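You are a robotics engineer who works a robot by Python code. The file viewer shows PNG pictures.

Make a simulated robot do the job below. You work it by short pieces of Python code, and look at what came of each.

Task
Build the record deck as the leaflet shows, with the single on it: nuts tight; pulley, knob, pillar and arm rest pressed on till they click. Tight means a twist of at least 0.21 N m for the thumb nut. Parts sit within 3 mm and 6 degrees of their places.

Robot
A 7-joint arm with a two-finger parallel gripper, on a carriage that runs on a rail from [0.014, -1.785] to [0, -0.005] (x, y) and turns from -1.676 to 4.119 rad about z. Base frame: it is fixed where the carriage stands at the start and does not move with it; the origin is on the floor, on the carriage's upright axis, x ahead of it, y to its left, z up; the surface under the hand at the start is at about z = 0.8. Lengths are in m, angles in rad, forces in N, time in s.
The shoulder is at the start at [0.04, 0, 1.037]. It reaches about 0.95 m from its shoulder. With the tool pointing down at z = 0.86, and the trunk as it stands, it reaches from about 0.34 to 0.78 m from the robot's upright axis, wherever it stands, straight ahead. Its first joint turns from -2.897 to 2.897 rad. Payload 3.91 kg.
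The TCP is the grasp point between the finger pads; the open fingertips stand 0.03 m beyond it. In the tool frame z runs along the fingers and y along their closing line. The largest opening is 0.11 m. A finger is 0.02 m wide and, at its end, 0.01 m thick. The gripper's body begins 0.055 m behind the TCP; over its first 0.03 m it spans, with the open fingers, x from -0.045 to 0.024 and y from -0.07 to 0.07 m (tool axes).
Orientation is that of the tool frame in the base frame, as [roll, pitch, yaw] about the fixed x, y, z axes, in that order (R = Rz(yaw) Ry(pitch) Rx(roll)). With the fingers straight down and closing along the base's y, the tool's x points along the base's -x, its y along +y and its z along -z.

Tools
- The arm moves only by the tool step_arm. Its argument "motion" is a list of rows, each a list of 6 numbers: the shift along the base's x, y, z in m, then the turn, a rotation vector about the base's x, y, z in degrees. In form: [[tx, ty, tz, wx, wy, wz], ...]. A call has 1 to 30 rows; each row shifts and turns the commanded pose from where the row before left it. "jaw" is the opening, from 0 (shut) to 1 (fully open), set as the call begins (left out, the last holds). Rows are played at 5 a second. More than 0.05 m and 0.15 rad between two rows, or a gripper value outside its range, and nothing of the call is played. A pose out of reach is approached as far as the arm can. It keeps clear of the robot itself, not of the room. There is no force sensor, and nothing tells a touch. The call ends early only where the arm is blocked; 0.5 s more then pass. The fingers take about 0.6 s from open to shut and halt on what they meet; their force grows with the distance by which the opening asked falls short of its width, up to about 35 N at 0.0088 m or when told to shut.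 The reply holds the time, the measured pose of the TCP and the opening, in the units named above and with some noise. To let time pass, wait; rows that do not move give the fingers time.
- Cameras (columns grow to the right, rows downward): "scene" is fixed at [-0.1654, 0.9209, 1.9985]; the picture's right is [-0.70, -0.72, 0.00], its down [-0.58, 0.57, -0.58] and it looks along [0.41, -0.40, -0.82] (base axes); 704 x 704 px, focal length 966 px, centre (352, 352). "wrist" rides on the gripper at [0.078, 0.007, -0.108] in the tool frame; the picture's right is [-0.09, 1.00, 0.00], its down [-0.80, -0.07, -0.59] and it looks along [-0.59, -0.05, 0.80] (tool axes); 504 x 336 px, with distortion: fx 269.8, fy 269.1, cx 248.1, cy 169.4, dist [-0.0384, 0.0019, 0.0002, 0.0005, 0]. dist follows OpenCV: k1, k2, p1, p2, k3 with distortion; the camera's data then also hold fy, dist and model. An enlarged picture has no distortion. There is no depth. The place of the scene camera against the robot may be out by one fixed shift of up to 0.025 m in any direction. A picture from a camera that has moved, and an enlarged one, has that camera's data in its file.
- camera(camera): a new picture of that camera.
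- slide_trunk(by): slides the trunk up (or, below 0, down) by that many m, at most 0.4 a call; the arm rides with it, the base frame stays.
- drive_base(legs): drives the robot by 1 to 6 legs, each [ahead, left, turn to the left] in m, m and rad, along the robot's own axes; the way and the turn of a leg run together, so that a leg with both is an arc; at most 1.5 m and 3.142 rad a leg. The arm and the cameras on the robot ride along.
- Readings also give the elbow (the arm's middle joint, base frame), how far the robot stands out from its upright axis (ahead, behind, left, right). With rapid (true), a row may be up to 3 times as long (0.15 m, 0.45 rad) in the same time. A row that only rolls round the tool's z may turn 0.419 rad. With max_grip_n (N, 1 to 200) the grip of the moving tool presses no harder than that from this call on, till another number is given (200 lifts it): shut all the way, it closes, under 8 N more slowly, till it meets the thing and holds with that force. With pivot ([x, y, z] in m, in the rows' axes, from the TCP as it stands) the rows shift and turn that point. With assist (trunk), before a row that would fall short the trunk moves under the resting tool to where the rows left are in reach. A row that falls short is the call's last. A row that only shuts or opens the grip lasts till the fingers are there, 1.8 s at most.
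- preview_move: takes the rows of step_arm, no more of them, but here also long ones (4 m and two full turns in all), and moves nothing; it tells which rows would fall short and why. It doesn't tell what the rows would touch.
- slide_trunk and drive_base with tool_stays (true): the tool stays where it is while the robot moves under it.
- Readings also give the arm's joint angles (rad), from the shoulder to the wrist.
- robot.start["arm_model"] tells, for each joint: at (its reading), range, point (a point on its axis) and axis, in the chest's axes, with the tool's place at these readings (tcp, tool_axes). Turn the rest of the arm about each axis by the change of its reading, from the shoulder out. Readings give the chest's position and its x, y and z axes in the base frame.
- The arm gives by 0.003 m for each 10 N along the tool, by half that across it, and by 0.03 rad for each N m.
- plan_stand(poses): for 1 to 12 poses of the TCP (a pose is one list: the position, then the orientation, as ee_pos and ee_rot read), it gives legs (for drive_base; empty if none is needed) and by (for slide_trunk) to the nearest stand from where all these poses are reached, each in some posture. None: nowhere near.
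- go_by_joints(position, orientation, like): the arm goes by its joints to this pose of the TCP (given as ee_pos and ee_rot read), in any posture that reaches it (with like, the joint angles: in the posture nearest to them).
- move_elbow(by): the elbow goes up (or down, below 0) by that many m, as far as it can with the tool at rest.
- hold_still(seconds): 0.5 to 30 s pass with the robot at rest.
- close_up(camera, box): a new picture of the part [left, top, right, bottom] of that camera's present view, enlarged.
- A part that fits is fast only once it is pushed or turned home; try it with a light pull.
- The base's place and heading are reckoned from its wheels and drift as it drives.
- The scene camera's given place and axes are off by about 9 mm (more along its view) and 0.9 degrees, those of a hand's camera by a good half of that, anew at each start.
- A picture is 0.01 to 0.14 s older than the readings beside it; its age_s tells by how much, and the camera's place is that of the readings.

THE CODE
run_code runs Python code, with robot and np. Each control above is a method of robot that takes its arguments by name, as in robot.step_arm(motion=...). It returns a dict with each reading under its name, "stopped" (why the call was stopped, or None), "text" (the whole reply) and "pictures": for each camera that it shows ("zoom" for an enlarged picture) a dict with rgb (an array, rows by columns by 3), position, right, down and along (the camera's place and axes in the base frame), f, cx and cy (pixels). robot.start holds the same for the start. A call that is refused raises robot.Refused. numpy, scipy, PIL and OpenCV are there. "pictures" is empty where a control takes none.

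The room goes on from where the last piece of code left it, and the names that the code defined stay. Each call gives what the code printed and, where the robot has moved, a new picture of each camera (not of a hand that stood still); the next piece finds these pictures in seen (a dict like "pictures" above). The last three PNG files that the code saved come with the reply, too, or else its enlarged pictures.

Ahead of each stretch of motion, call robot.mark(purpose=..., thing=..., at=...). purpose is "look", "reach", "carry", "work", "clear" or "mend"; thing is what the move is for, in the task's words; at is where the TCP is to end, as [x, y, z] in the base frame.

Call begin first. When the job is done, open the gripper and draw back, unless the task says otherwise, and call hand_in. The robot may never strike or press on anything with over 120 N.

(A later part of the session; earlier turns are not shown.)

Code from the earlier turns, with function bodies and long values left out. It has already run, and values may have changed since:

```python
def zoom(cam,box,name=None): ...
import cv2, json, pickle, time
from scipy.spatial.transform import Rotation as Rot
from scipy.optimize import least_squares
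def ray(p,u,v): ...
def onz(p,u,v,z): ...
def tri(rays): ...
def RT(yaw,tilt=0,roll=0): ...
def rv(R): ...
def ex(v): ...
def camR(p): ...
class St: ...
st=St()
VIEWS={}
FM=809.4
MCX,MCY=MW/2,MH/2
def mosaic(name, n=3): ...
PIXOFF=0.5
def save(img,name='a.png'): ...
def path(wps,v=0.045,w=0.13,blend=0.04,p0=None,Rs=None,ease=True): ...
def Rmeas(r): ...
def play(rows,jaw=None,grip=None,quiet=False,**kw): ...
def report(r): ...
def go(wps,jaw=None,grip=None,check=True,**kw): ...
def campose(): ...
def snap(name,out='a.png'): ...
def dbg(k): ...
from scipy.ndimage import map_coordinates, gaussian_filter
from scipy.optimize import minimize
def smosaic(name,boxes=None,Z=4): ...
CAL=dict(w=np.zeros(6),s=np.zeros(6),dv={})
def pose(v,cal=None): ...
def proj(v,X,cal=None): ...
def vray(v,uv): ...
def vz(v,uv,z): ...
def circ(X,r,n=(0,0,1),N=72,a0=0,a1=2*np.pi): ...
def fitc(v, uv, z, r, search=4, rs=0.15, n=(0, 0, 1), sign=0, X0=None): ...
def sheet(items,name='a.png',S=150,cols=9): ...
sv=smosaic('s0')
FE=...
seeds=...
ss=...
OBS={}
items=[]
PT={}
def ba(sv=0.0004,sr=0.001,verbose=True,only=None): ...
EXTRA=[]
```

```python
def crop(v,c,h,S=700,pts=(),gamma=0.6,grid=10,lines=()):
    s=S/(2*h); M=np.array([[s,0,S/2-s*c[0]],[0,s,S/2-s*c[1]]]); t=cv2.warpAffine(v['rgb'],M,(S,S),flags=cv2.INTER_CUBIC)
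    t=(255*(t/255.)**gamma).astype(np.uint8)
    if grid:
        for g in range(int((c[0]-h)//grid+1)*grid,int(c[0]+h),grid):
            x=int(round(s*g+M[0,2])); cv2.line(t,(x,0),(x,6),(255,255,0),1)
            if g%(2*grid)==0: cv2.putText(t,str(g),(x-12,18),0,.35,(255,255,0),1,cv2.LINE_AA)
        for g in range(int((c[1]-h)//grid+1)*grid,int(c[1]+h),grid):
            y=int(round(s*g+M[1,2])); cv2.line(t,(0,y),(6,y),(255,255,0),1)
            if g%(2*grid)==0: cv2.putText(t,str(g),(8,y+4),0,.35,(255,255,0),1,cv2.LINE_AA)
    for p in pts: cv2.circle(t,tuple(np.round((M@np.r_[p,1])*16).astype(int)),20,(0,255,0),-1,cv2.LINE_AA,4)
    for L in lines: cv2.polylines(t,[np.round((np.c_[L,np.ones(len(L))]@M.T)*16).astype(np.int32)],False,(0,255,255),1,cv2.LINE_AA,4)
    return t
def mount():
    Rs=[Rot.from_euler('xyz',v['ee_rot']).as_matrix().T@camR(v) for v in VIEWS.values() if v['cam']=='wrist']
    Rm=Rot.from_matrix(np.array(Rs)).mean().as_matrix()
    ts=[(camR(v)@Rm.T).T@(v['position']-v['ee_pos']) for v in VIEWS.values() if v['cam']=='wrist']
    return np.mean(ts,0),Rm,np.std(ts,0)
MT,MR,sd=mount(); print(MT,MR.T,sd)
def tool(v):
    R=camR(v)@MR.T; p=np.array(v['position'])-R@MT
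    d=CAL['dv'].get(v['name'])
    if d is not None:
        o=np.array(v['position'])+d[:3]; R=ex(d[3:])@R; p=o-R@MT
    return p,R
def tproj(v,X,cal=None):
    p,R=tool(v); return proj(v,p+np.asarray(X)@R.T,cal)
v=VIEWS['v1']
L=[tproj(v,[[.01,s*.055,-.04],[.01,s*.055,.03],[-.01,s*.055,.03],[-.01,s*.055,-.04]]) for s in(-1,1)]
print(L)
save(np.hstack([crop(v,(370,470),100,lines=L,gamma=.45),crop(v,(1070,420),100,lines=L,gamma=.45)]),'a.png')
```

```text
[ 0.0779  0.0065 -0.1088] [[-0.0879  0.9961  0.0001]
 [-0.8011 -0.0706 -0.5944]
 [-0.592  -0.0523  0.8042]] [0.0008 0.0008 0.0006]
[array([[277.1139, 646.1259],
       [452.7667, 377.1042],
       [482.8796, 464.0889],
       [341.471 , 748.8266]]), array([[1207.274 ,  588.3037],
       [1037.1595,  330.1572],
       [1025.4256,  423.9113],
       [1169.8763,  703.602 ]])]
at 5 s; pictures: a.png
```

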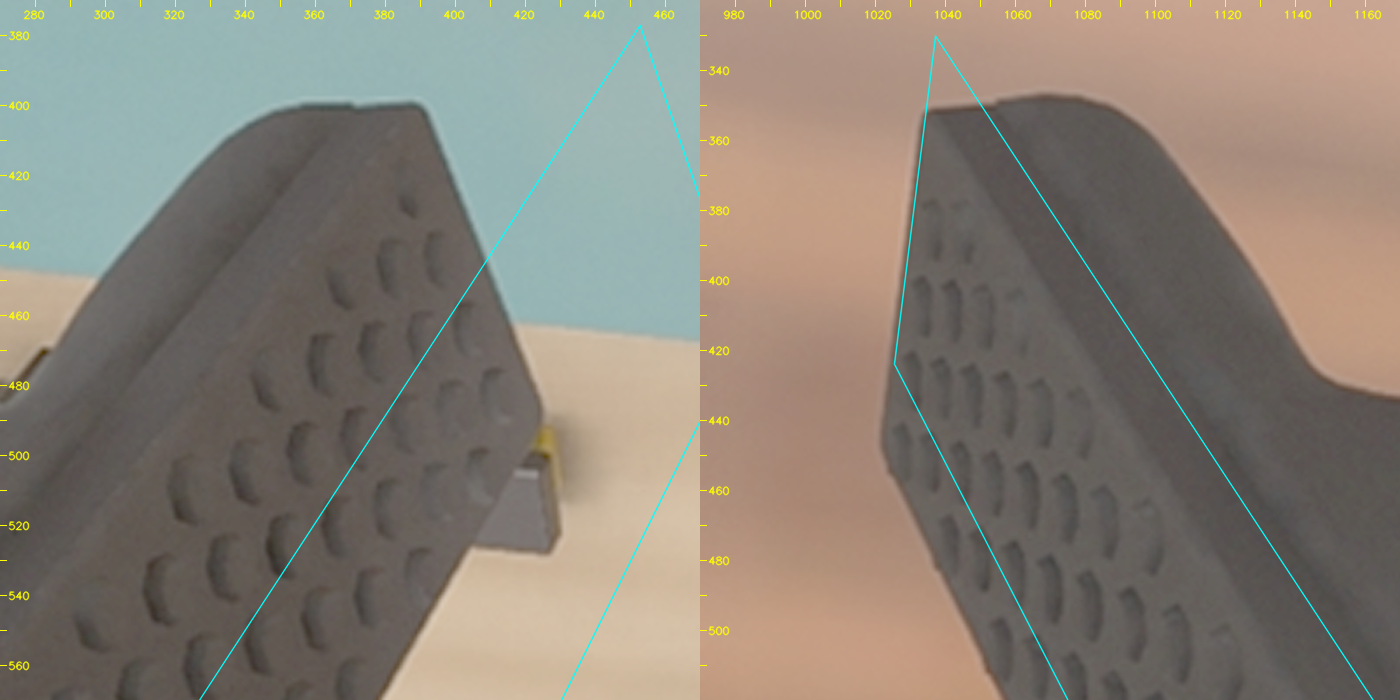

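```python
def cproj(X,cal=None):
    # tool-frame point -> mosaic pixel
    c=(CAL if cal is None else cal)['w']; o=MT+MR@c[:3]; R=MR@ex(c[3:]); Y=(np.asarray(X,float)-o)@R
    return np.stack([FM*Y[...,0]/Y[...,2]+MCX-PIXOFF,FM*Y[...,1]/Y[...,2]+MCY-PIXOFF],-1)
def cray(uv):
    c=CAL['w']; o=MT+MR@c[:3]; R=MR@ex(c[3:]); d=R@np.array([(uv[0]+PIXOFF-MCX)/FM,(uv[1]+PIXOFF-MCY)/FM,1]); return o,d/np.linalg.norm(d)
FC=np.array([[391.5,399.5],[426.5,487.5],[1033,351.5],[1020.8,447]])
FX=np.array([[.01,-.055,.03],[-.01,-.055,.03],[.01,.055,.03],[-.01,.055,.03]])
s=least_squares(lambda x:np.r_[(cproj(FX*[x[6],1,1],dict(w=x[:6]))-FC).ravel(),x[:3]/.01,(x[3:6]-CAL['w'][3:])/.004,(x[6]-1)/.1],np.r_[CAL['w'],1],x_scale=1e-3); print(s.x,s.fun)
EXTRA=[lambda cal,P:((cproj(FX,cal)-FC)/5.).ravel()]
import inspect
_src=None
def ba(sv=0.0004,sr=0.001,verbose=True,only=None):
    names=sorted({k for (_,k) in OBS if sum(1 for (_,j) in OBS if j==k)>=2})
    obs=[(vn,k,f) for (vn,k),f in OBS.items() if k in names]
    vns=sorted({vn for vn,_,_ in obs if VIEWS[vn]['cam']=='wrist'})
    X0=[PT[k] if k in PT else tri([vray(VIEWS[vn],f['uv']) for vn,j,f in obs if j==k])[0] for k in names]
    x0=np.r_[CAL['w'],CAL['s'],np.concatenate([CAL['dv'].get(v,np.zeros(6)) for v in vns]),np.ravel(X0)]
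    nv=len(vns); idx={k:i for i,k in enumerate(names)}
    byv={}
    for vn,k,f in obs: byv.setdefault(vn,[]).append((idx[k],f['uv'],f.get('sig',0.6)))
    byv={vn:(np.array([a[0] for a in l]),np.array([a[1] for a in l]),np.array([a[2] for a in l]),[names[a[0]] for a in l]) for vn,l in byv.items()}
    def un(x): return dict(w=x[:6],s=x[6:12],dv={v:x[12+6*i:18+6*i] for i,v in enumerate(vns)}),x[12+6*nv:].reshape(-1,3)
    def res(x):
        cal,X=un(x); r=[((proj(VIEWS[vn],X[i],cal)-uv)/sg[:,None]).ravel() for vn,(i,uv,sg,_) in byv.items()]
        r+=[x[:3]/.01,x[3:6]/.008,x[6:9]/.02,x[9:12]/.012,(x[12:12+6*nv].reshape(-1,6)/np.r_[[sv]*3,[sr]*3]).ravel()]
        for fn in EXTRA: r.append(np.atleast_1d(fn(cal,{k:X[i] for k,i in idx.items()})))
        return np.concatenate(r)
    s=least_squares(res,x0,x_scale=1e-3,loss='soft_l1',f_scale=2.,max_nfev=40)
    cal,X=un(s.x); CAL.update(cal); PT.update({k:X[i].copy() for k,i in idx.items()})
    sd=np.sqrt(np.diag(np.linalg.inv(s.jac.T@s.jac)))
    print('cost',s.cost,'n',len(s.fun)-len(s.x)); print('w',cal['w']*1e3,'sd',sd[:6]*1e3); print('s',cal['s']*1e3)
    if verbose:
        for v in vns: print(v,np.round(cal['dv'][v]*1e3,2))
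    for vn,(i,uv,sg,nm) in byv.items():
        e=np.linalg.norm(proj(VIEWS[vn],X[i])-uv,axis=1); bad=[(n,float(round(a,1))) for n,a in zip(nm,e) if a>1.5]
        if bad: print(vn,'bad',bad)
    for k,i in idx.items():
        if only is not None and k not in only: continue
        rr=[f['r']*np.linalg.norm(X[i]-pose(VIEWS[vn])[0])/f['dist'] for vn,j,f in obs if j==k and 'r' in f]
        print(k,X[i],'sd',np.round(sd[12+6*nv+3*i:][:3]*1e3,1),'r',np.round(np.array(rr)*1e3,2)[:8])
ba(); print(cproj(FX)-FC)
print('o3',vz(VIEWS['v3'],OBS[('v3','o3')]['uv'],PT['o2'][2]))
```

```text
[ 0.0086 -0.0052  0.0147  0.0022 -0.0027 -0.0047  0.9418] [-0.0661  0.1203  0.1516  0.2346 -0.0422 -0.14   -0.0159 -0.2076  0.8567 -0.5178  1.4737 -0.0109  0.1791 -0.9065 -0.5825]
cost 7.667294382080636 n 40
w [ 7.9747 -4.8665 14.0663  4.5184  0.8291 -5.8752] sd [0.5306 0.6999 1.1416 3.4981 2.0668 1.4806]
s [  1.5645   8.7259   7.8672  15.1344   4.6402 -10.7047]
v0 [ 0.19  0.08 -0.06  0.11 -0.35  0.25]
v1 [-0.24 -0.32 -0.   -0.61  0.3  -0.75]
v2 [-0.16  0.4  -0.01  0.74  0.41  0.6 ]
v3 [ 0.22 -0.15  0.08 -0.34 -0.35 -0.05]
cw1 [0.5449 0.6064 0.8205] sd [1.6 1.1 1.7] r [3.4  3.59]
cw2 [0.3591 0.7412 0.8094] sd [1.1 1.3 1.5] r [3.89 4.03]
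hBL [0.5209 0.0818 0.8346] sd [1.4 0.7 1.9] r [3.76 3.67]
hBR [ 0.5214 -0.1829  0.8321] sd [1.8 1.5 2.7] r [3.72 3.8 ]
hub [ 0.5792 -0.1155  0.8275] sd [1.8 1.2 2.2] r [3.45 3.28]
knob [0.5451 0.4903 0.8294] sd [1.5 1.  1.5] r [10.    9.86]
n1 [0.3493 0.4774 0.8247] sd [1.  0.8 1.7] r [3.83 3.93]
n2 [0.501  0.6314 0.8254] sd [1.4 1.1 1.6] r [3.09 3.21 3.4 ]
n3 [0.4189 0.6444 0.8254] sd [1.2 1.1 1.5] r [3.33 3.44]
n4 [0.3093 0.7003 0.8253] sd [1.  1.2 1.5] r [3.25 3.9 ]
o1 [0.5392 0.5514 0.8261] sd [1.4 1.  1.6] r [11.96 12.   11.94]
o2 [0.4492 0.5984 0.8259] sd [1.2 1.  1.5] r [11.98 12.01 11.96]
o4 [0.4479 0.7174 0.8147] sd [1.2 1.3 1.6] r [12.  11.9]
pinI [0.4608 0.0824 0.8569] sd [1.2 0.7 1.7] r [1.84 1.87]
pinP [0.434  0.0854 0.849 ] sd [1.2 0.7 1.8] r [1.77 1.86]
pulley [0.4048 0.7465 0.8203] sd [1.1 1.3 1.5] r [7.78 7.58]
rest [0.5221 0.6803 0.8461] sd [1.4 1.3 1.6] r [6.72 6.82]
ringP [0.4789 0.4903 0.8207] sd [1.2 0.9 1.5] r [12.74 12.69 12.73]
ringR [0.5449 0.6644 0.8217] sd [1.5 1.3 1.7] r [5.31 5.49]
sBR [0.529  0.1527 0.8887] sd [1.3 0.7 1.7] r [2.02 1.84]
sFL [0.3452 0.4162 0.8874] sd [0.9 0.7 1.8] r [2.04 1.95]
sFR [0.3451 0.1525 0.8872] sd [1.  0.7 2.2] r [2.05 1.94]
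single [ 0.7071 -0.1004  0.8339] sd [2.  1.2 2.1] r [44.25 43.52]
spindle [ 0.4237 -0.02    0.8739] sd [1.1 0.7 1.7] r [2.32 2.49]
[[ 0.6988 -2.7652]
 [ 2.4402  2.6654]
 [-0.5944 -1.9291]
 [-1.448   3.3471]]
o3 [0.348  0.5905 0.8259]
at 5 s; pictures: none, as the robot has not moved
```

```python
FX[:,0]*=0.94
def path(wps,v=0.045,w=0.13,blend=0.04,p0=None,Rs=None,ease=True):
    P=[st.p if p0 is None else p0]+[np.array(a[0],float) for a in wps]; RR=[st.R if Rs is None else Rs]+[a[1] for a in wps]
    vs=[(a[2] if len(a)>2 else v) for a in wps]
    T=[max(np.linalg.norm(P[i+1]-P[i])/vs[i],np.linalg.norm(rv(RR[i+1]@RR[i].T))/w,1e-6) for i in range(len(wps))]
    cum=np.r_[0,np.cumsum(T)]
    def lin(s):
        s=min(max(s,0),cum[-1]); i=min(np.searchsorted(cum,s,side='right')-1,len(T)-1); a=(s-cum[i])/T[i]
        return P[i]+a*(P[i+1]-P[i]),ex(a*rv(RR[i+1]@RR[i].T))@RR[i]
    def at(s):
        for i in range(1,len(P)-1):
            l0=np.linalg.norm(P[i]-P[i-1]); l1=np.linalg.norm(P[i+1]-P[i])
            b0=T[i-1]*min(0.45,blend/max(l0,1e-6)); b1=T[i]*min(0.45,blend/max(l1,1e-6))
            if cum[i]-b0<s<cum[i]+b1:
                a=(s-cum[i]+b0)/b0*0.5 if s<cum[i] else 0.5+0.5*(s-cum[i])/b1
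                pa,Ra=lin(cum[i]-b0*(1-a)); pb,Rb=lin(cum[i]+b1*a)
                return pa+a*(pb-pa),ex(a*rv(Rb@Ra.T))@Ra
        return lin(s)
    tot=cum[-1]
    if ease and tot>1.5:
        n=max(3,int(np.ceil(tot+1.7))); wts=np.ones(n); wts[0]=0.55; wts[-2]=0.55; wts[-1]=0.2
    else:
        n=max(1,int(np.ceil(tot-1e-6))); wts=np.ones(n)
    ss=np.cumsum(wts)/wts.sum()*tot
    out=[at(s) for s in ss]; out[-1]=(P[-1],RR[-1])
    rows=[]; pp,Rp=P[0],RR[0]
    for p,R in out:
        rows.append([float(x) for x in np.r_[p-pp,np.degrees(rv(R@Rp.T))]]); pp,Rp=p,R
    return rows
def now():
    p=campose(); R=camR(p)@MR.T; return np.array(p['position'])-R@MT,R
def report(r):
    p,R=now(); st.mp,st.mR=p,R; st.log[-1]['mp']=p; st.log[-1]['mR']=R
    print('t',r['time_s'],'cmd',st.p,'cam-cmd',np.round((p-st.p)*1e3,1),'ee-cmd',np.round((np.array(r['ee_pos'])-st.p)*1e3,1),'rot',np.round(rv(R@st.R.T)*1e3,1),'gap',r['finger_gap'],'q',r['joint angles'],'chest',r['chest position'][2])
def obs(v,k,X,r,search=8,rs=0.08,add=True,**kw):
    f=fitc(v,None,None,r,search=search,rs=rs,X0=X,**kw)
    if add: OBS[(v['name'],k)]=f
    return (f"{v['name']} {k} {f['r']*1e3:.1f}",f)
X=vz(VIEWS['v3'],OBS[('v3','o3')]['uv'],PT['o2'][2]); PT['o3']=X
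r=go([((X[0],X[1],0.875),RT(48))],jaw=0.42,v=0.035)
v=snap('v4')
```

```text
t 6.8 cmd [0.348  0.5905 0.875 ] cam-cmd [-1.5  0.7 -0.2] ee-cmd [-0.9 -0.3  0.2] rot [-0.2  1.8 -1.1] gap 0.0464 q [-1.08, 0.965, 0.024, 1.117, -0.023, 1.061, 0.267] chest 1.0372
at 7 s; pictures: scene, wrist, a.png
```

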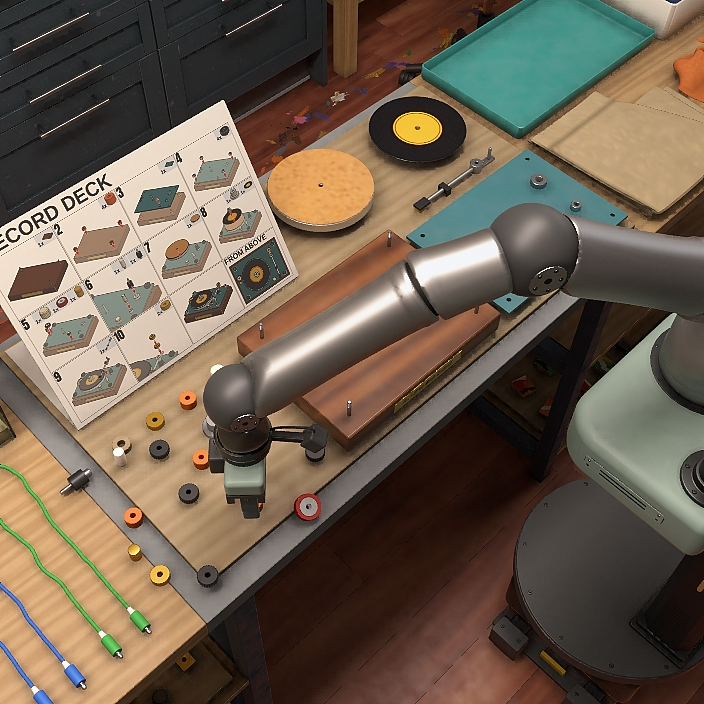

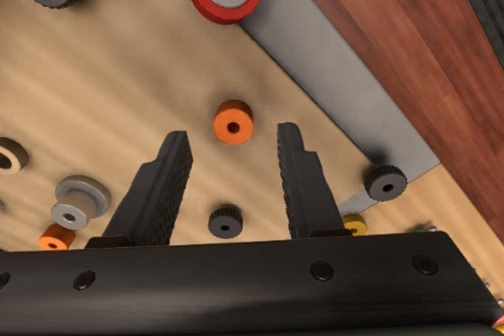

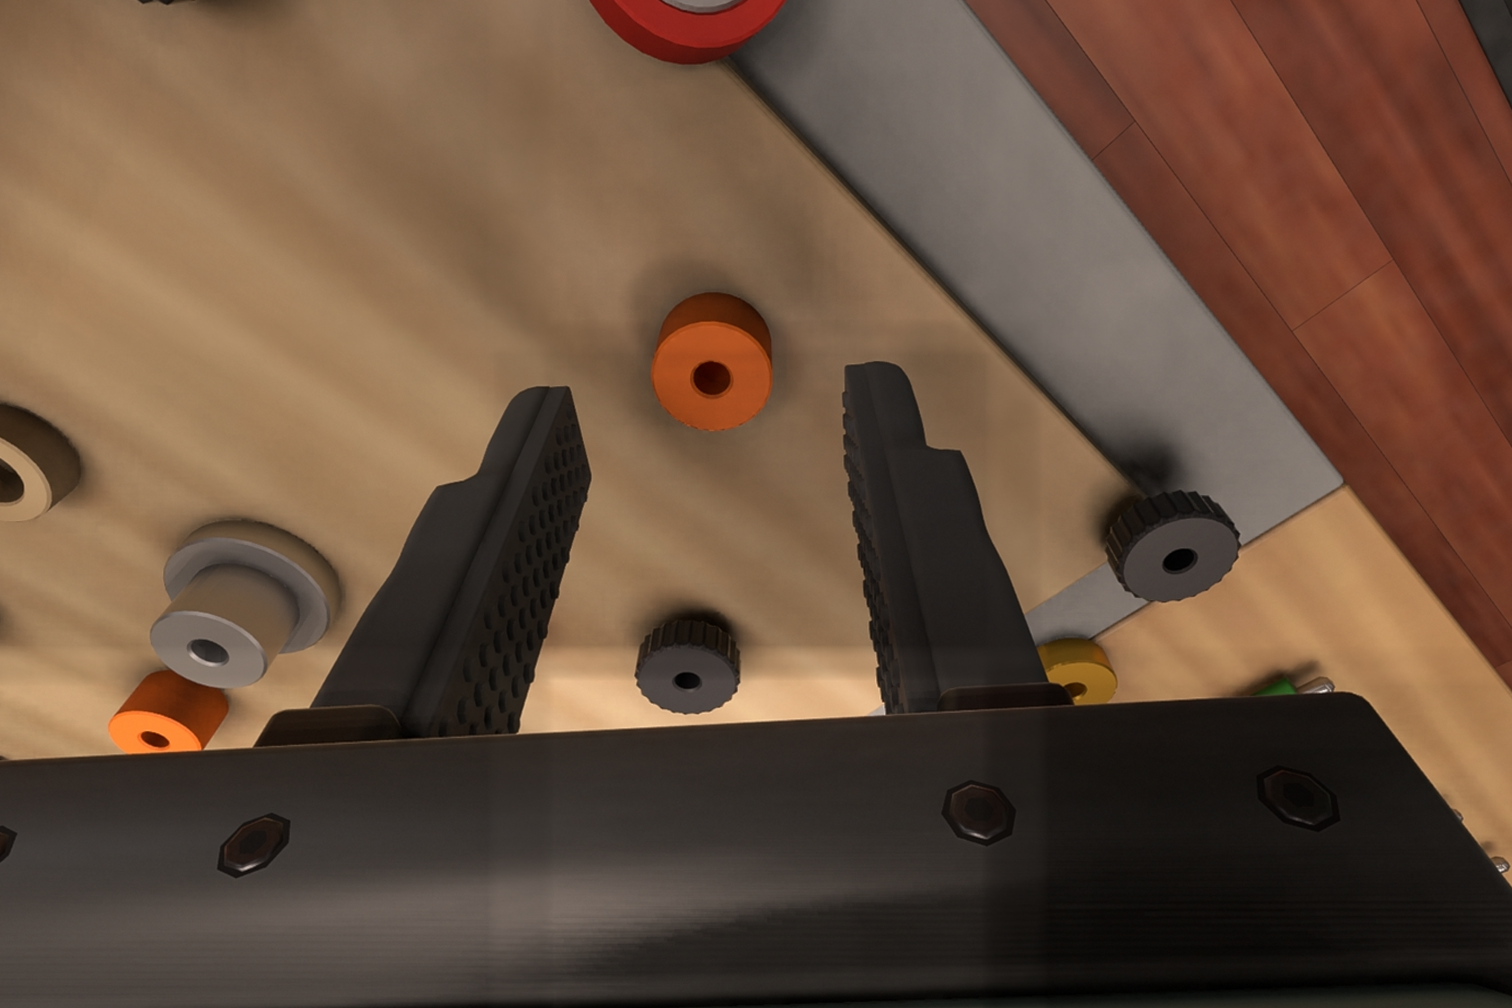

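```python
it=[obs(v,'o3',PT['o3'],.012),obs(v,'n3',PT['n3'],.0034),obs(v,'n4',PT['n4'],.0034)]
OBS[('v4','clamp')]=fitc(v,(207,652),.84,.004,search=3); it.append(('clamp',OBS[('v4','clamp')]))
ba(only=['o3','o2','n3','n4','clamp','sFL'])
def cyl(v,X,r,h,n=(0,0,1)):
    n=np.array(n,float); a=proj(v,circ(X,r,n)); b=proj(v,circ(np.array(X)-h*n,r,n)); return [np.vstack([a,a[:1]]),np.vstack([b,b[:1]])]
save(np.hstack([crop(v,proj(v,PT['o3']),100,lines=cyl(v,PT['o3'],.012,.016),gamma=.7),crop(v,proj(v,PT['n3']),90,lines=cyl(v,PT['n3'],.014,.010),gamma=.5)]),'a.png')
sheet(it,'b.png')
print(cproj([[.0094,-.0232,.03],[.0094,.0232,.03]]))
```

```text
cost 7.53914749655732 n 46
w [ 7.8698 -4.6546 14.2875  5.7585  1.4721 -5.8901] sd [0.4961 0.6307 1.124  2.9573 1.7227 1.454 ]
s [  0.3732   7.3886   7.576   13.9971   5.4944 -11.6044]
v0 [ 0.22  0.08 -0.1   0.06 -0.37  0.25]
v1 [-0.26 -0.31  0.01 -0.69  0.32 -0.8 ]
v2 [-0.22  0.42  0.04  0.95  0.53  0.63]
v3 [ 0.11 -0.07  0.06 -0.18 -0.18 -0.09]
v4 [ 0.15 -0.09 -0.01 -0.19 -0.23  0.06]
clamp [0.4794 0.5487 0.8353] sd [1.  0.8 1.3] r [4.05 3.96]
n3 [0.4187 0.6446 0.8251] sd [0.9 0.9 1.3] r [3.33 3.44 3.23]
n4 [0.309  0.7005 0.8253] sd [0.8 0.9 1.3] r [3.25 3.9  3.3 ]
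o2 [0.449  0.5986 0.8257] sd [1.  0.8 1.4] r [11.98 12.   11.97]
o3 [0.3476 0.5905 0.8264] sd [1.  0.9 2.3] r [12.   11.92]
sFL [0.3451 0.4163 0.8873] sd [0.8 0.6 1.6] r [2.04 1.95]
[[572.5279 386.1771]
 [842.2133 366.3764]]
at 7 s; pictures: a.png, b.png
```

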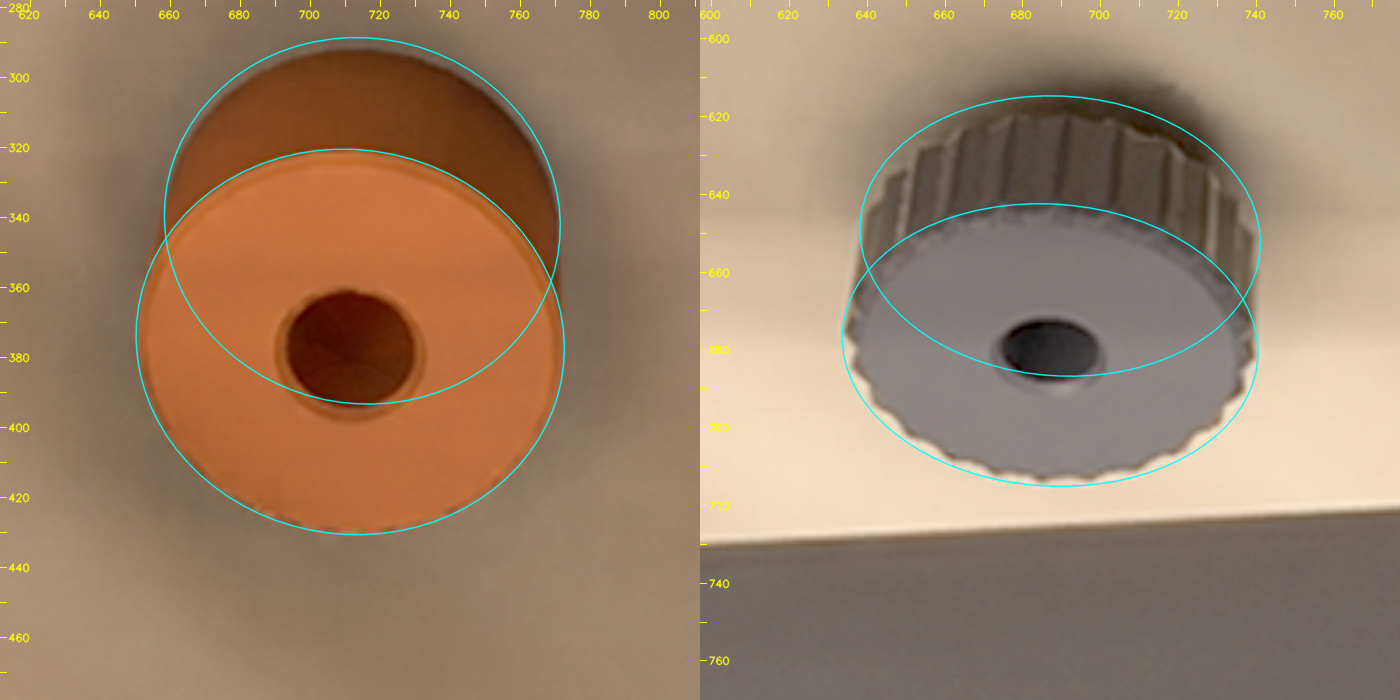

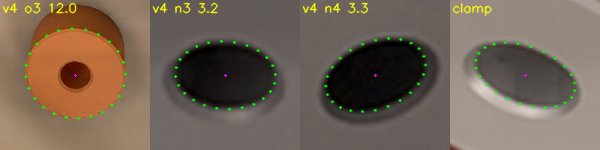

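```python
def shut(grip=None,n=1):
    return play([[0,0,0,0,0,0]]*n,jaw=0.0,grip=grip)
e=st.mp-st.p if hasattr(st,'mp') else np.zeros(3)
X=PT['o3']
robot.mark(purpose='reach',thing='orange spacer',at=[X[0],X[1],0.8445])
r=go([(np.array([X[0],X[1],0.8445])-e*0.7,RT(48))],v=0.015)
r=shut(25)
v=snap('v5')
```

```text
t 7.9 cmd [0.3486 0.5901 0.8447] cam-cmd [ 1.2 -0.5 -0.8] ee-cmd [ 0.5 -2.5 -1.4] rot [-1.  -0.   0.7] gap 0.0464 q [-1.087, 1.004, 0.0, 1.131, 0.002, 1.009, 0.25] chest 1.0369
t 9.5 cmd [0.3486 0.5901 0.8447] cam-cmd [ 1.  -0.4 -0.8] ee-cmd [ 0.4 -2.4 -1.3] rot [-0.9 -0.2  1. ] gap 0.0229 q [-1.087, 1.004, 0.0, 1.131, 0.0, 1.009, 0.25] chest 1.0369
at 10 s; pictures: scene, wrist, a.png
```

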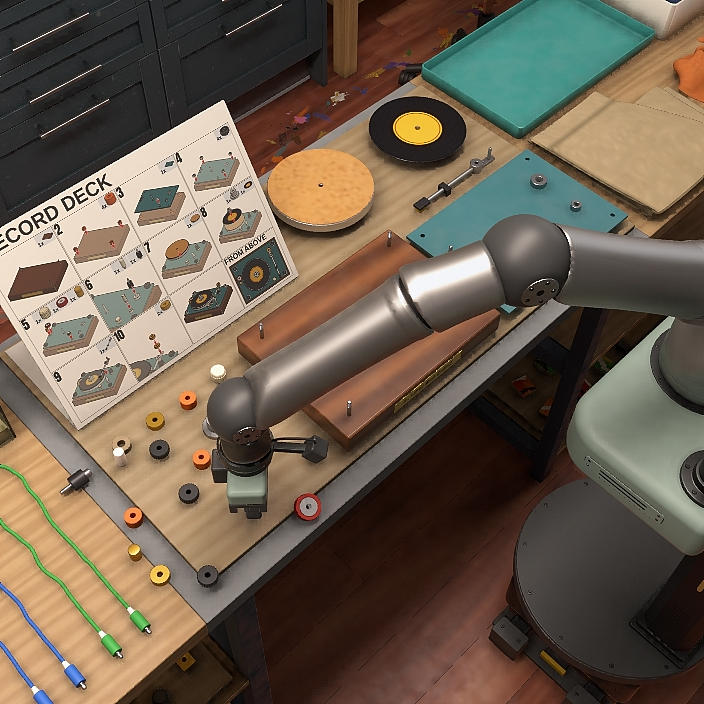

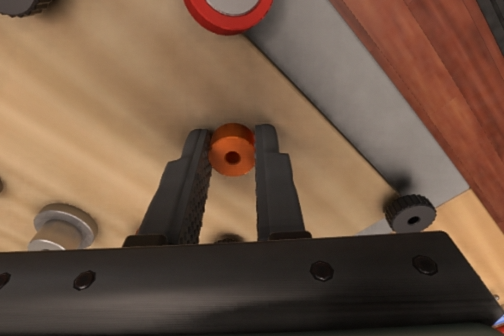

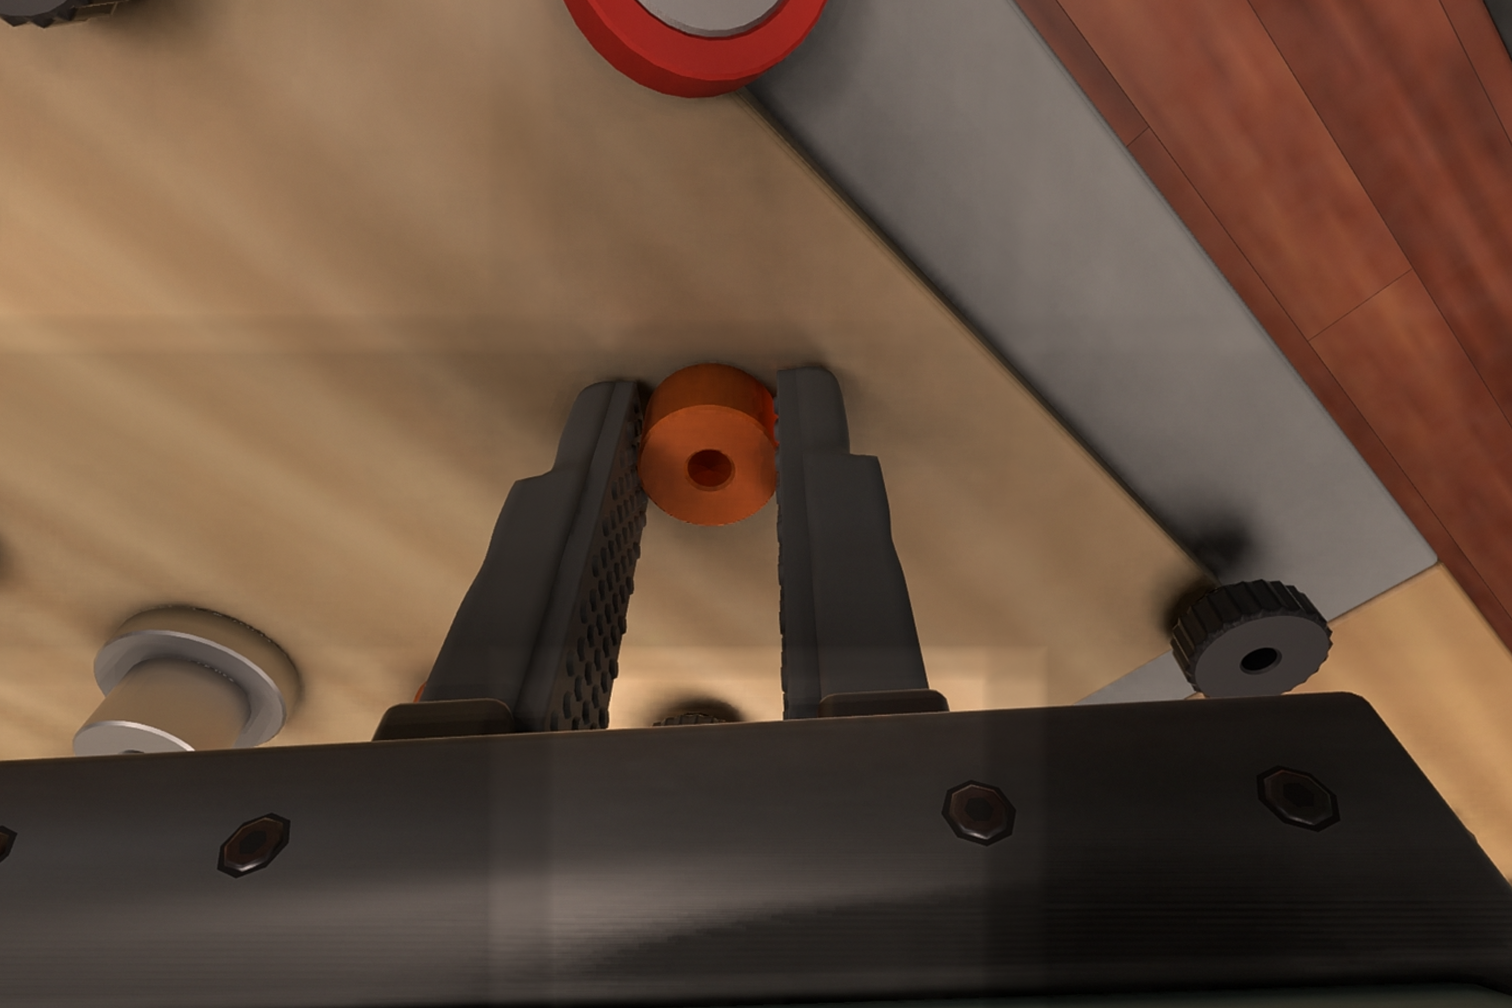

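```python
def held(v,X,r,**kw):
    # circle of a held part; X guess in tool frame; returns tool-frame centre from the ray and the known tool z
    p,R=tool(v); f=fitc(v,None,None,r,X0=p+R@np.array(X),**kw); return f
f=fitc(v,None,None,.012,search=12,rs=.04,X0=PT['o3']); Y=vz(v,f['uv'],PT['o2'][2]); p,R=tool(v)
print(Y,PT['o3'],f['r'],'in tool',R.T@(Y-p)); H=R.T@(Y-p)
it=[('o3',f),obs(v,'n4',PT['n4'],.0034)]; print(it[1][1]['uv']-proj(v,PT['n4']))
S=PT['sFR']
robot.mark(purpose='carry',thing='orange spacer',at=[S[0],S[1],0.89])
r=go([((st.p[0],st.p[1],0.90),RT(48),0.03),((0.346,0.50,0.965),RT(42)),((S[0],S[1]+0.02,0.965),RT(20)),((S[0],S[1],0.95),RT(20),0.02)])
v=snap('v6')
```

```text
[0.3509 0.5907 0.8257] [0.3476 0.5905 0.8264] 0.011806190226860011 in tool [-0.0015 -0.0002  0.0182]
[-1.3564  3.6346]
t 12.9 cmd [0.345  0.1526 0.95  ] cam-cmd [ 0.4 -0.6 -0.4] ee-cmd [-0.5 -1.4 -1.3] rot [ 2.1  1.8 -1.9] gap 0.0229 q [-0.654, 0.122, -0.206, 2.337, 0.045, 0.686, 0.068] chest 1.0369
at 13 s; pictures: scene, wrist, a.png
```

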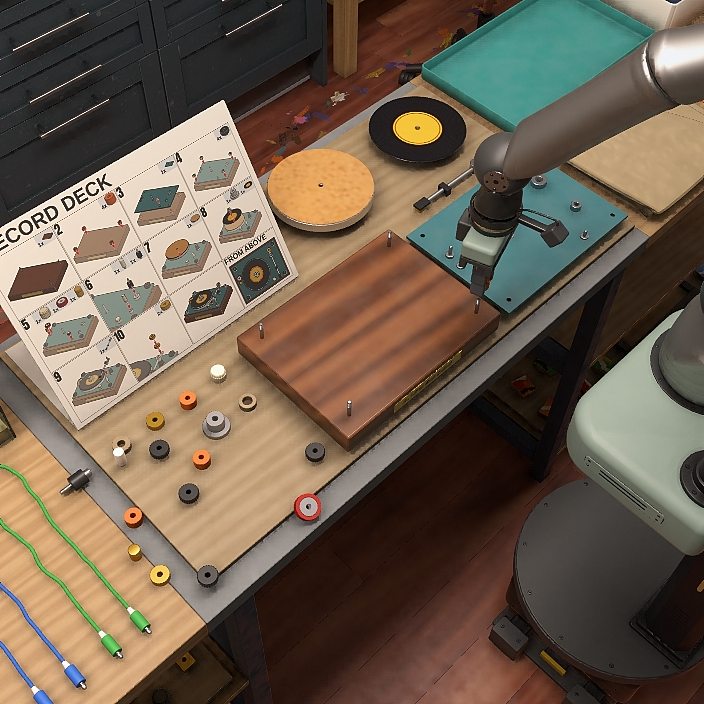

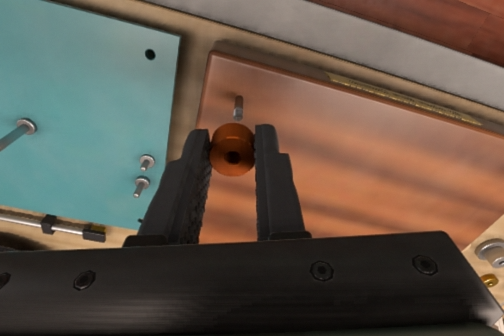

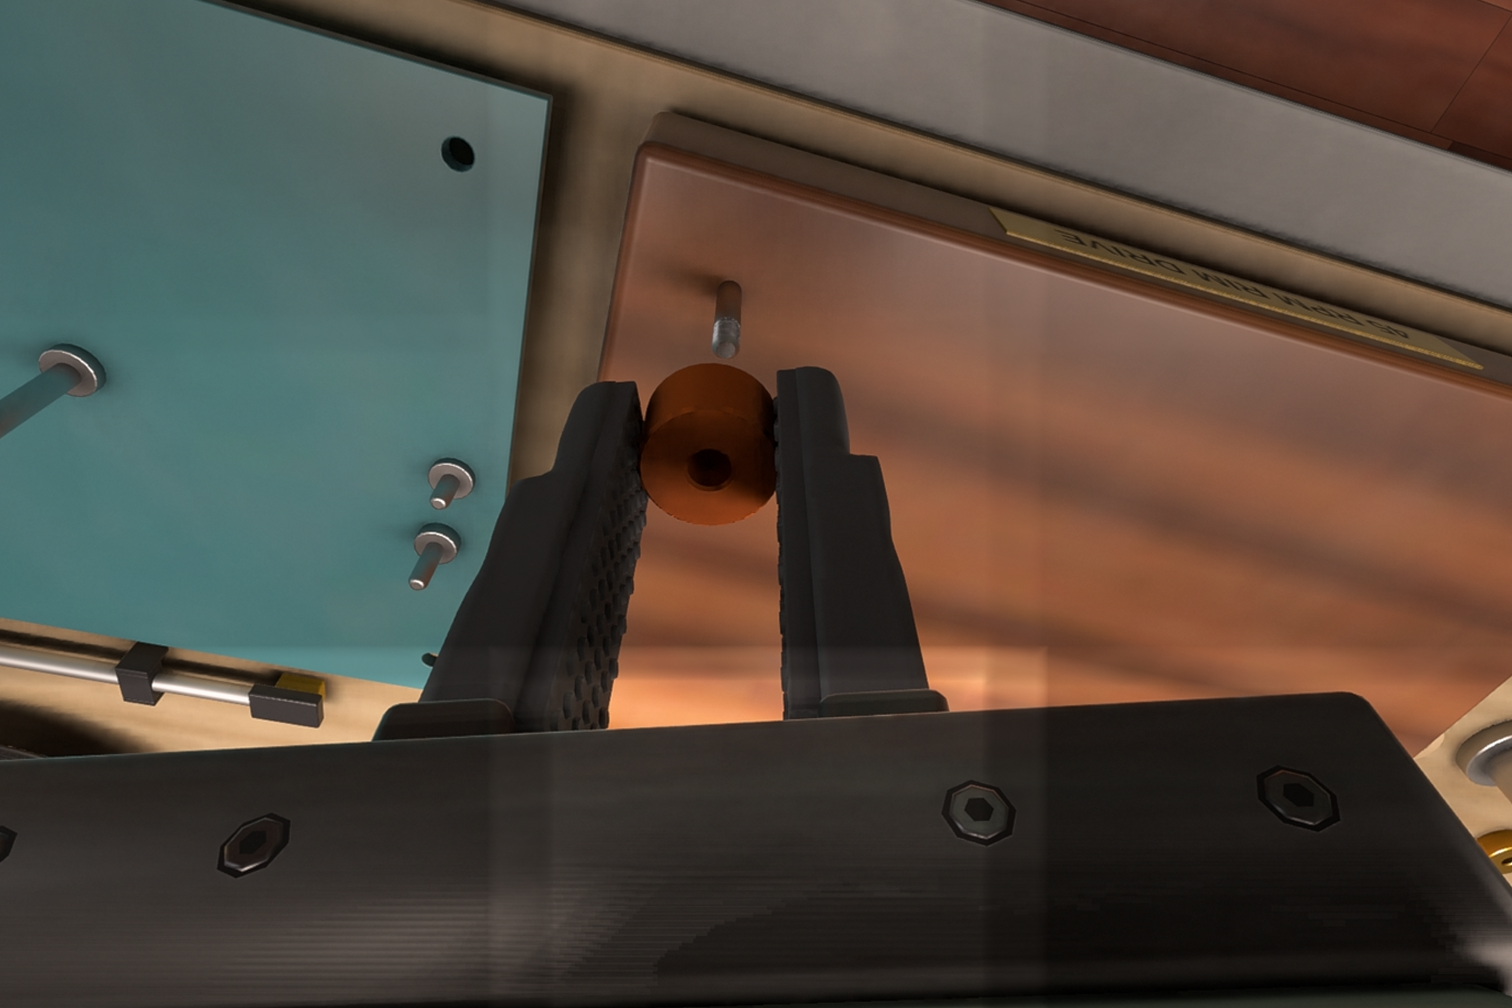

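```python
it=[obs(v,'sFR',PT['sFR'],.002,search=6,rs=.15),obs(v,'pinI',PT['pinI'],.0018,search=6),obs(v,'pinP',PT['pinP'],.0018,search=6)]
OBS[('v6','hFL')]=fitc(v,(458,154),.835,.0037); OBS[('s0','hFL')]=fitc(VIEWS['s0'],(160+2*937,320+2*439),.835,.0037)
it+=[('hFL',OBS[('v6','hFL')]),('hFL',OBS[('s0','hFL')])]
sheet(it,'b.png')
ba(only=['sFR','sFL','sBR','sBL','hFL','hBL','hBR','o2','o3','pinI','pinP'])
p,R=tool(v); Xh=p+R@H
save(np.hstack([crop(v,proj(v,Xh),110,lines=cyl(v,Xh,.012,.014)+[proj(v,circ(Xh+[0,0,.0006],.0043))],gamma=.5),crop(v,proj(v,PT['sFR'])-[0,30],60,lines=cyl(v,PT['sFR']-[0,0,.001],.003,.031),gamma=.7)]),'a.png')
```

```text
cost 9.661526642370088 n 55
w [ 7.9193 -4.8582 13.939   4.6206  1.498  -6.1817] sd [0.4926 0.6023 1.1244 2.6357 1.5883 1.311 ]
s [  0.5428   7.6996   7.9614  14.5205   5.3802 -11.7784]
v0 [ 0.28  0.16 -0.04  0.27 -0.55  0.27]
v1 [-0.22 -0.08 -0.   -0.41  0.26 -0.88]
v2 [-0.07  0.5   0.05  1.02  0.46  0.63]
v3 [ 0.18 -0.09  0.17 -0.27 -0.43 -0.04]
v4 [ 0.34 -0.05  0.15 -0.07 -0.49 -0.  ]
v5 [-0.26 -0.08 -0.16 -0.21  0.19  0.23]
v6 [-0.23 -0.29 -0.15 -0.23  0.41 -0.15]
hBL [0.521  0.0822 0.8344] sd [1.1 0.7 1.6] r [3.76 3.67]
hBR [ 0.5213 -0.1822  0.833 ] sd [1.5 1.3 2.3] r [3.71 3.8 ]
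hFL [0.3373 0.0818 0.8333] sd [1.  0.8 2. ] r [3.93 3.84]
o2 [0.4488 0.5984 0.8265] sd [0.9 0.8 1.3] r [11.96 11.99 11.96]
o3 [0.3475 0.5904 0.8271] sd [1.  0.9 2.2] r [11.98 11.89]
pinI [0.4608 0.0827 0.8569] sd [1.  0.6 1.4] r [1.84 1.87 1.9 ]
pinP [0.4341 0.0858 0.8489] sd [1.  0.6 1.4] r [1.77 1.87 1.88]
sBR [0.529  0.1532 0.8887] sd [1.1 0.6 1.4] r [2.03 1.84]
sFL [0.345  0.4163 0.888 ] sd [0.8 0.6 1.4] r [2.03 1.95]
sFR [0.3449 0.153  0.8884] sd [0.8 0.5 1.4] r [2.04 1.94 1.97]
at 13 s; pictures: b.png, a.png
```

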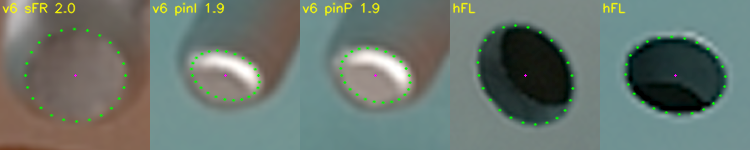

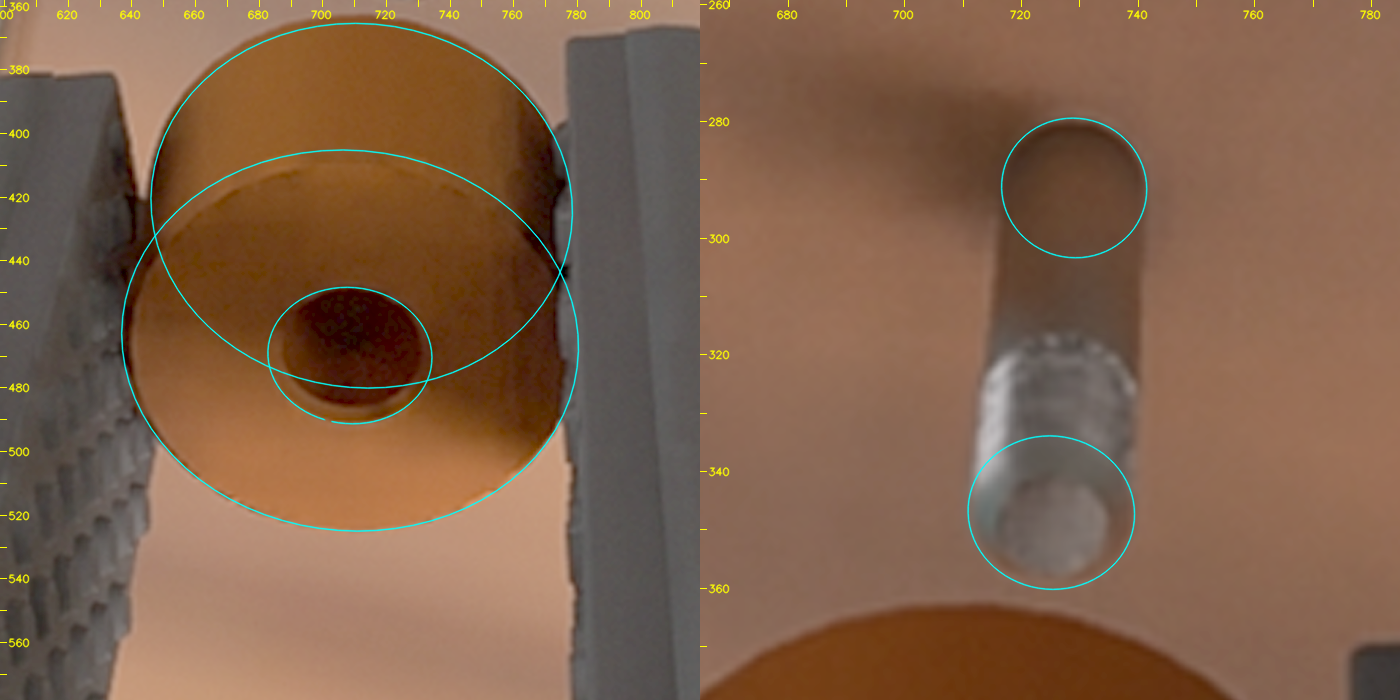

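```python
v5=VIEWS['v5']; f=fitc(v5,(710,469),.827,.0042,search=2,rs=.06); sheet([('h',f)],'b.png',S=300)
Y=vz(v5,f['uv'],0.827); p,R=tool(v5); H=R.T@(Y-p); print(f['uv'],f['r'],Y,H)
def bias(v):
    # offset between the given pose of this view and the calibrated one
    d=CAL['dv'].get(v['name']); 
    if d is None: return np.zeros(3)
    R=camR(v)@MR.T; p0=np.array(v['position'])-R@MT; p,R1=tool(v); return (p+R1@[0,0,.04])-(p0+R@[0,0,.04])
HB=H+np.array([0,0,.015])  # bottom centre in tool frame
S=PT['sFR'].copy(); Rt=RT(20); print('bias',bias(v))
def err(HB,S): return (st.mp+st.mR@HB-S)*1e3
r=go([(S+[0,0,.003]-Rt@HB,Rt)],v=0.012); print(err(HB,S))
v=snap('v7')
```

```text
[708.9722 470.5664] 0.004205472656082916 [0.3501 0.5903 0.827 ] [-0.001  -0.0001  0.0167]
bias [-0.0003 -0.0003 -0.0002]
t 14.0 cmd [0.3439 0.1527 0.9231] cam-cmd [ 0.1 -0.9 -1.9] ee-cmd [-0.7 -0.2 -0.2] rot [ 3.5  2.  -0.9] gap 0.0229 q [-0.646, 0.183, -0.197, 2.363, 0.07, 0.6, 0.047] chest 1.0369
[-0.0063 -0.8078  1.1184]
at 14 s; pictures: scene, wrist, b.png, a.png
```

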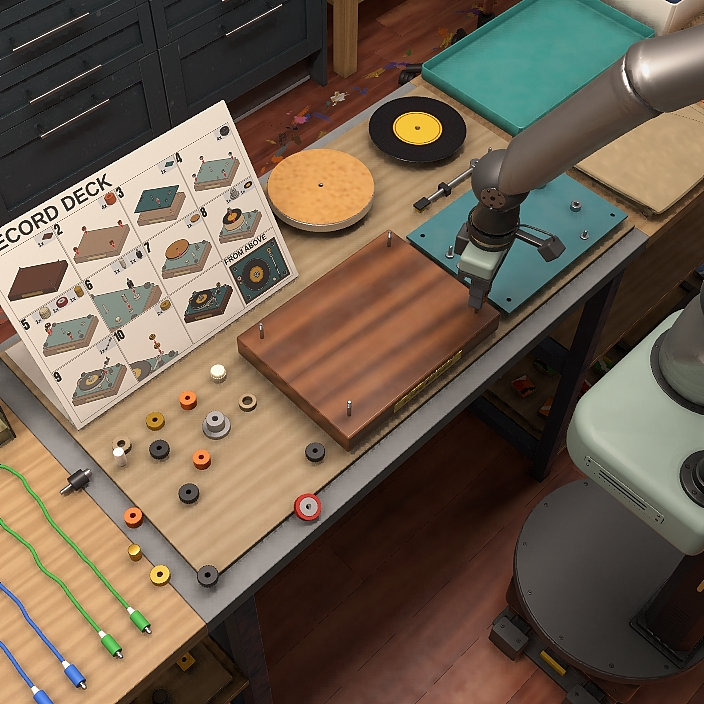

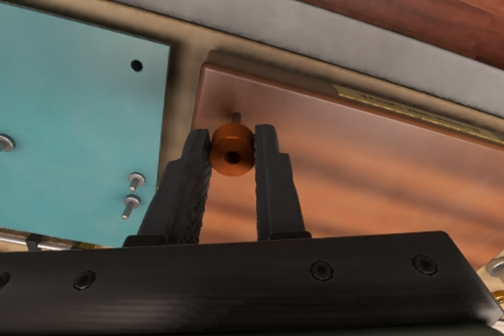

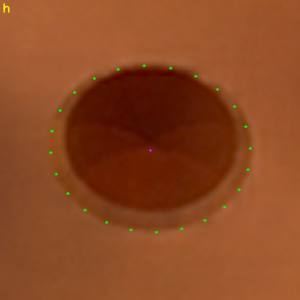

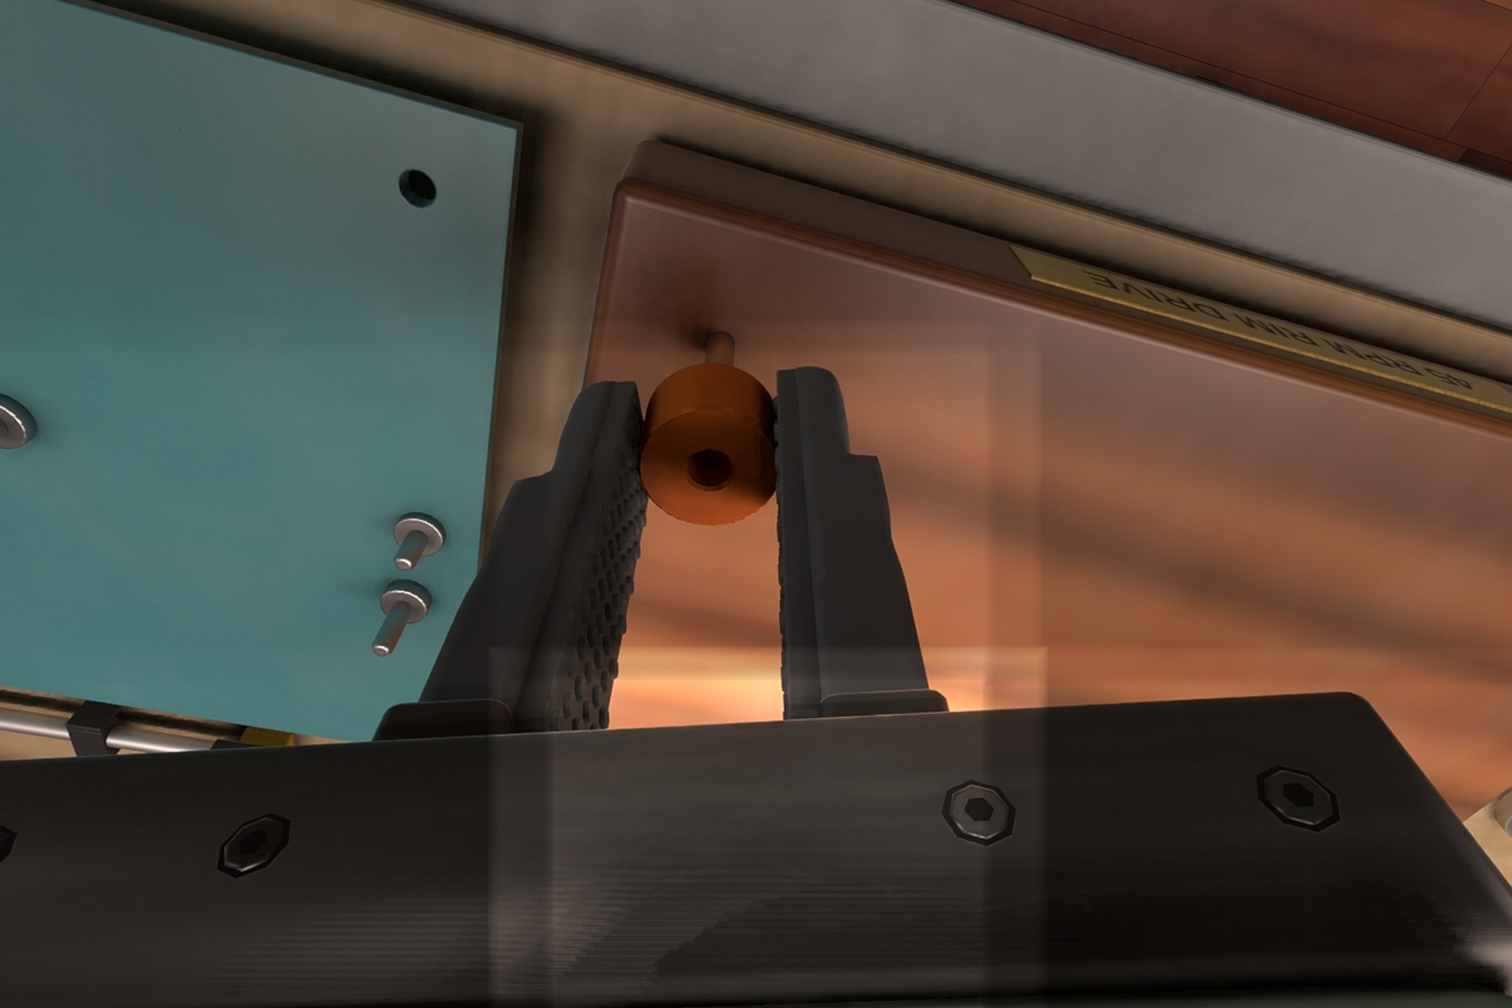

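```python
it=[obs(v,'hFL',PT['hFL'],.0039,search=8),obs(v,'pinI',PT['pinI'],.00188,search=8),obs(v,'pinP',PT['pinP'],.00188,search=8)]
for l,f in it: print(l,f['uv']-proj(v,PT[l.split()[1]]))
ba(sv=0.0007,sr=0.0015,only=['sFR'])
p,R=tool(v); print('true err mm',(p+R@HB-PT['sFR'])*1e3)
Xh=p+R@HB
save(np.hstack([crop(v,proj(v,PT['sFR'])-[0,60],60,lines=cyl(v,PT['sFR'],.003,.032),gamma=.6),crop(v,proj(v,PT['sFR'])-[0,60],60,lines=cyl(v,Xh,.003,Xh[2]-PT['sFR'][2]+.032),gamma=.6)]),'a.png')
```

```text
v7 hFL 3.9 [-0.2015 -1.6763]
v7 pinI 1.9 [-0.0633 -3.8956]
v7 pinP 1.9 [-0.2942 -3.6807]
cost 7.460027936334504 n 61
w [ 7.8894 -4.836  14.3823  4.3962  1.4789 -6.1135] sd [0.5279 0.6565 1.1175 3.2417 2.0174 1.6914]
s [  0.5444   8.4978   7.9367  14.9857   5.1712 -11.3849]
v0 [ 0.37 -0.01 -0.16 -0.11 -0.47  0.27]
v1 [-0.35 -0.15 -0.04 -0.17  0.3  -1.  ]
v2 [-0.11  0.62  0.04  0.99  0.57  0.55]
v3 [ 0.22 -0.11  0.22 -0.34 -0.37  0.04]
v4 [ 0.4  -0.07  0.17 -0.17 -0.52  0.23]
v5 [-0.26 -0.11 -0.19 -0.19  0.15  0.17]
v6 [-0.18 -0.41 -0.64 -0.13  0.71 -0.4 ]
v7 [-0.08  0.27  0.59  0.04 -0.45  0.3 ]
sFR [0.3451 0.153  0.8878] sd [0.9 0.6 1.5] r [2.04 1.94 1.97]
true err mm [-0.2754 -0.4582  2.4076]
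at 14 s; pictures: a.png
```

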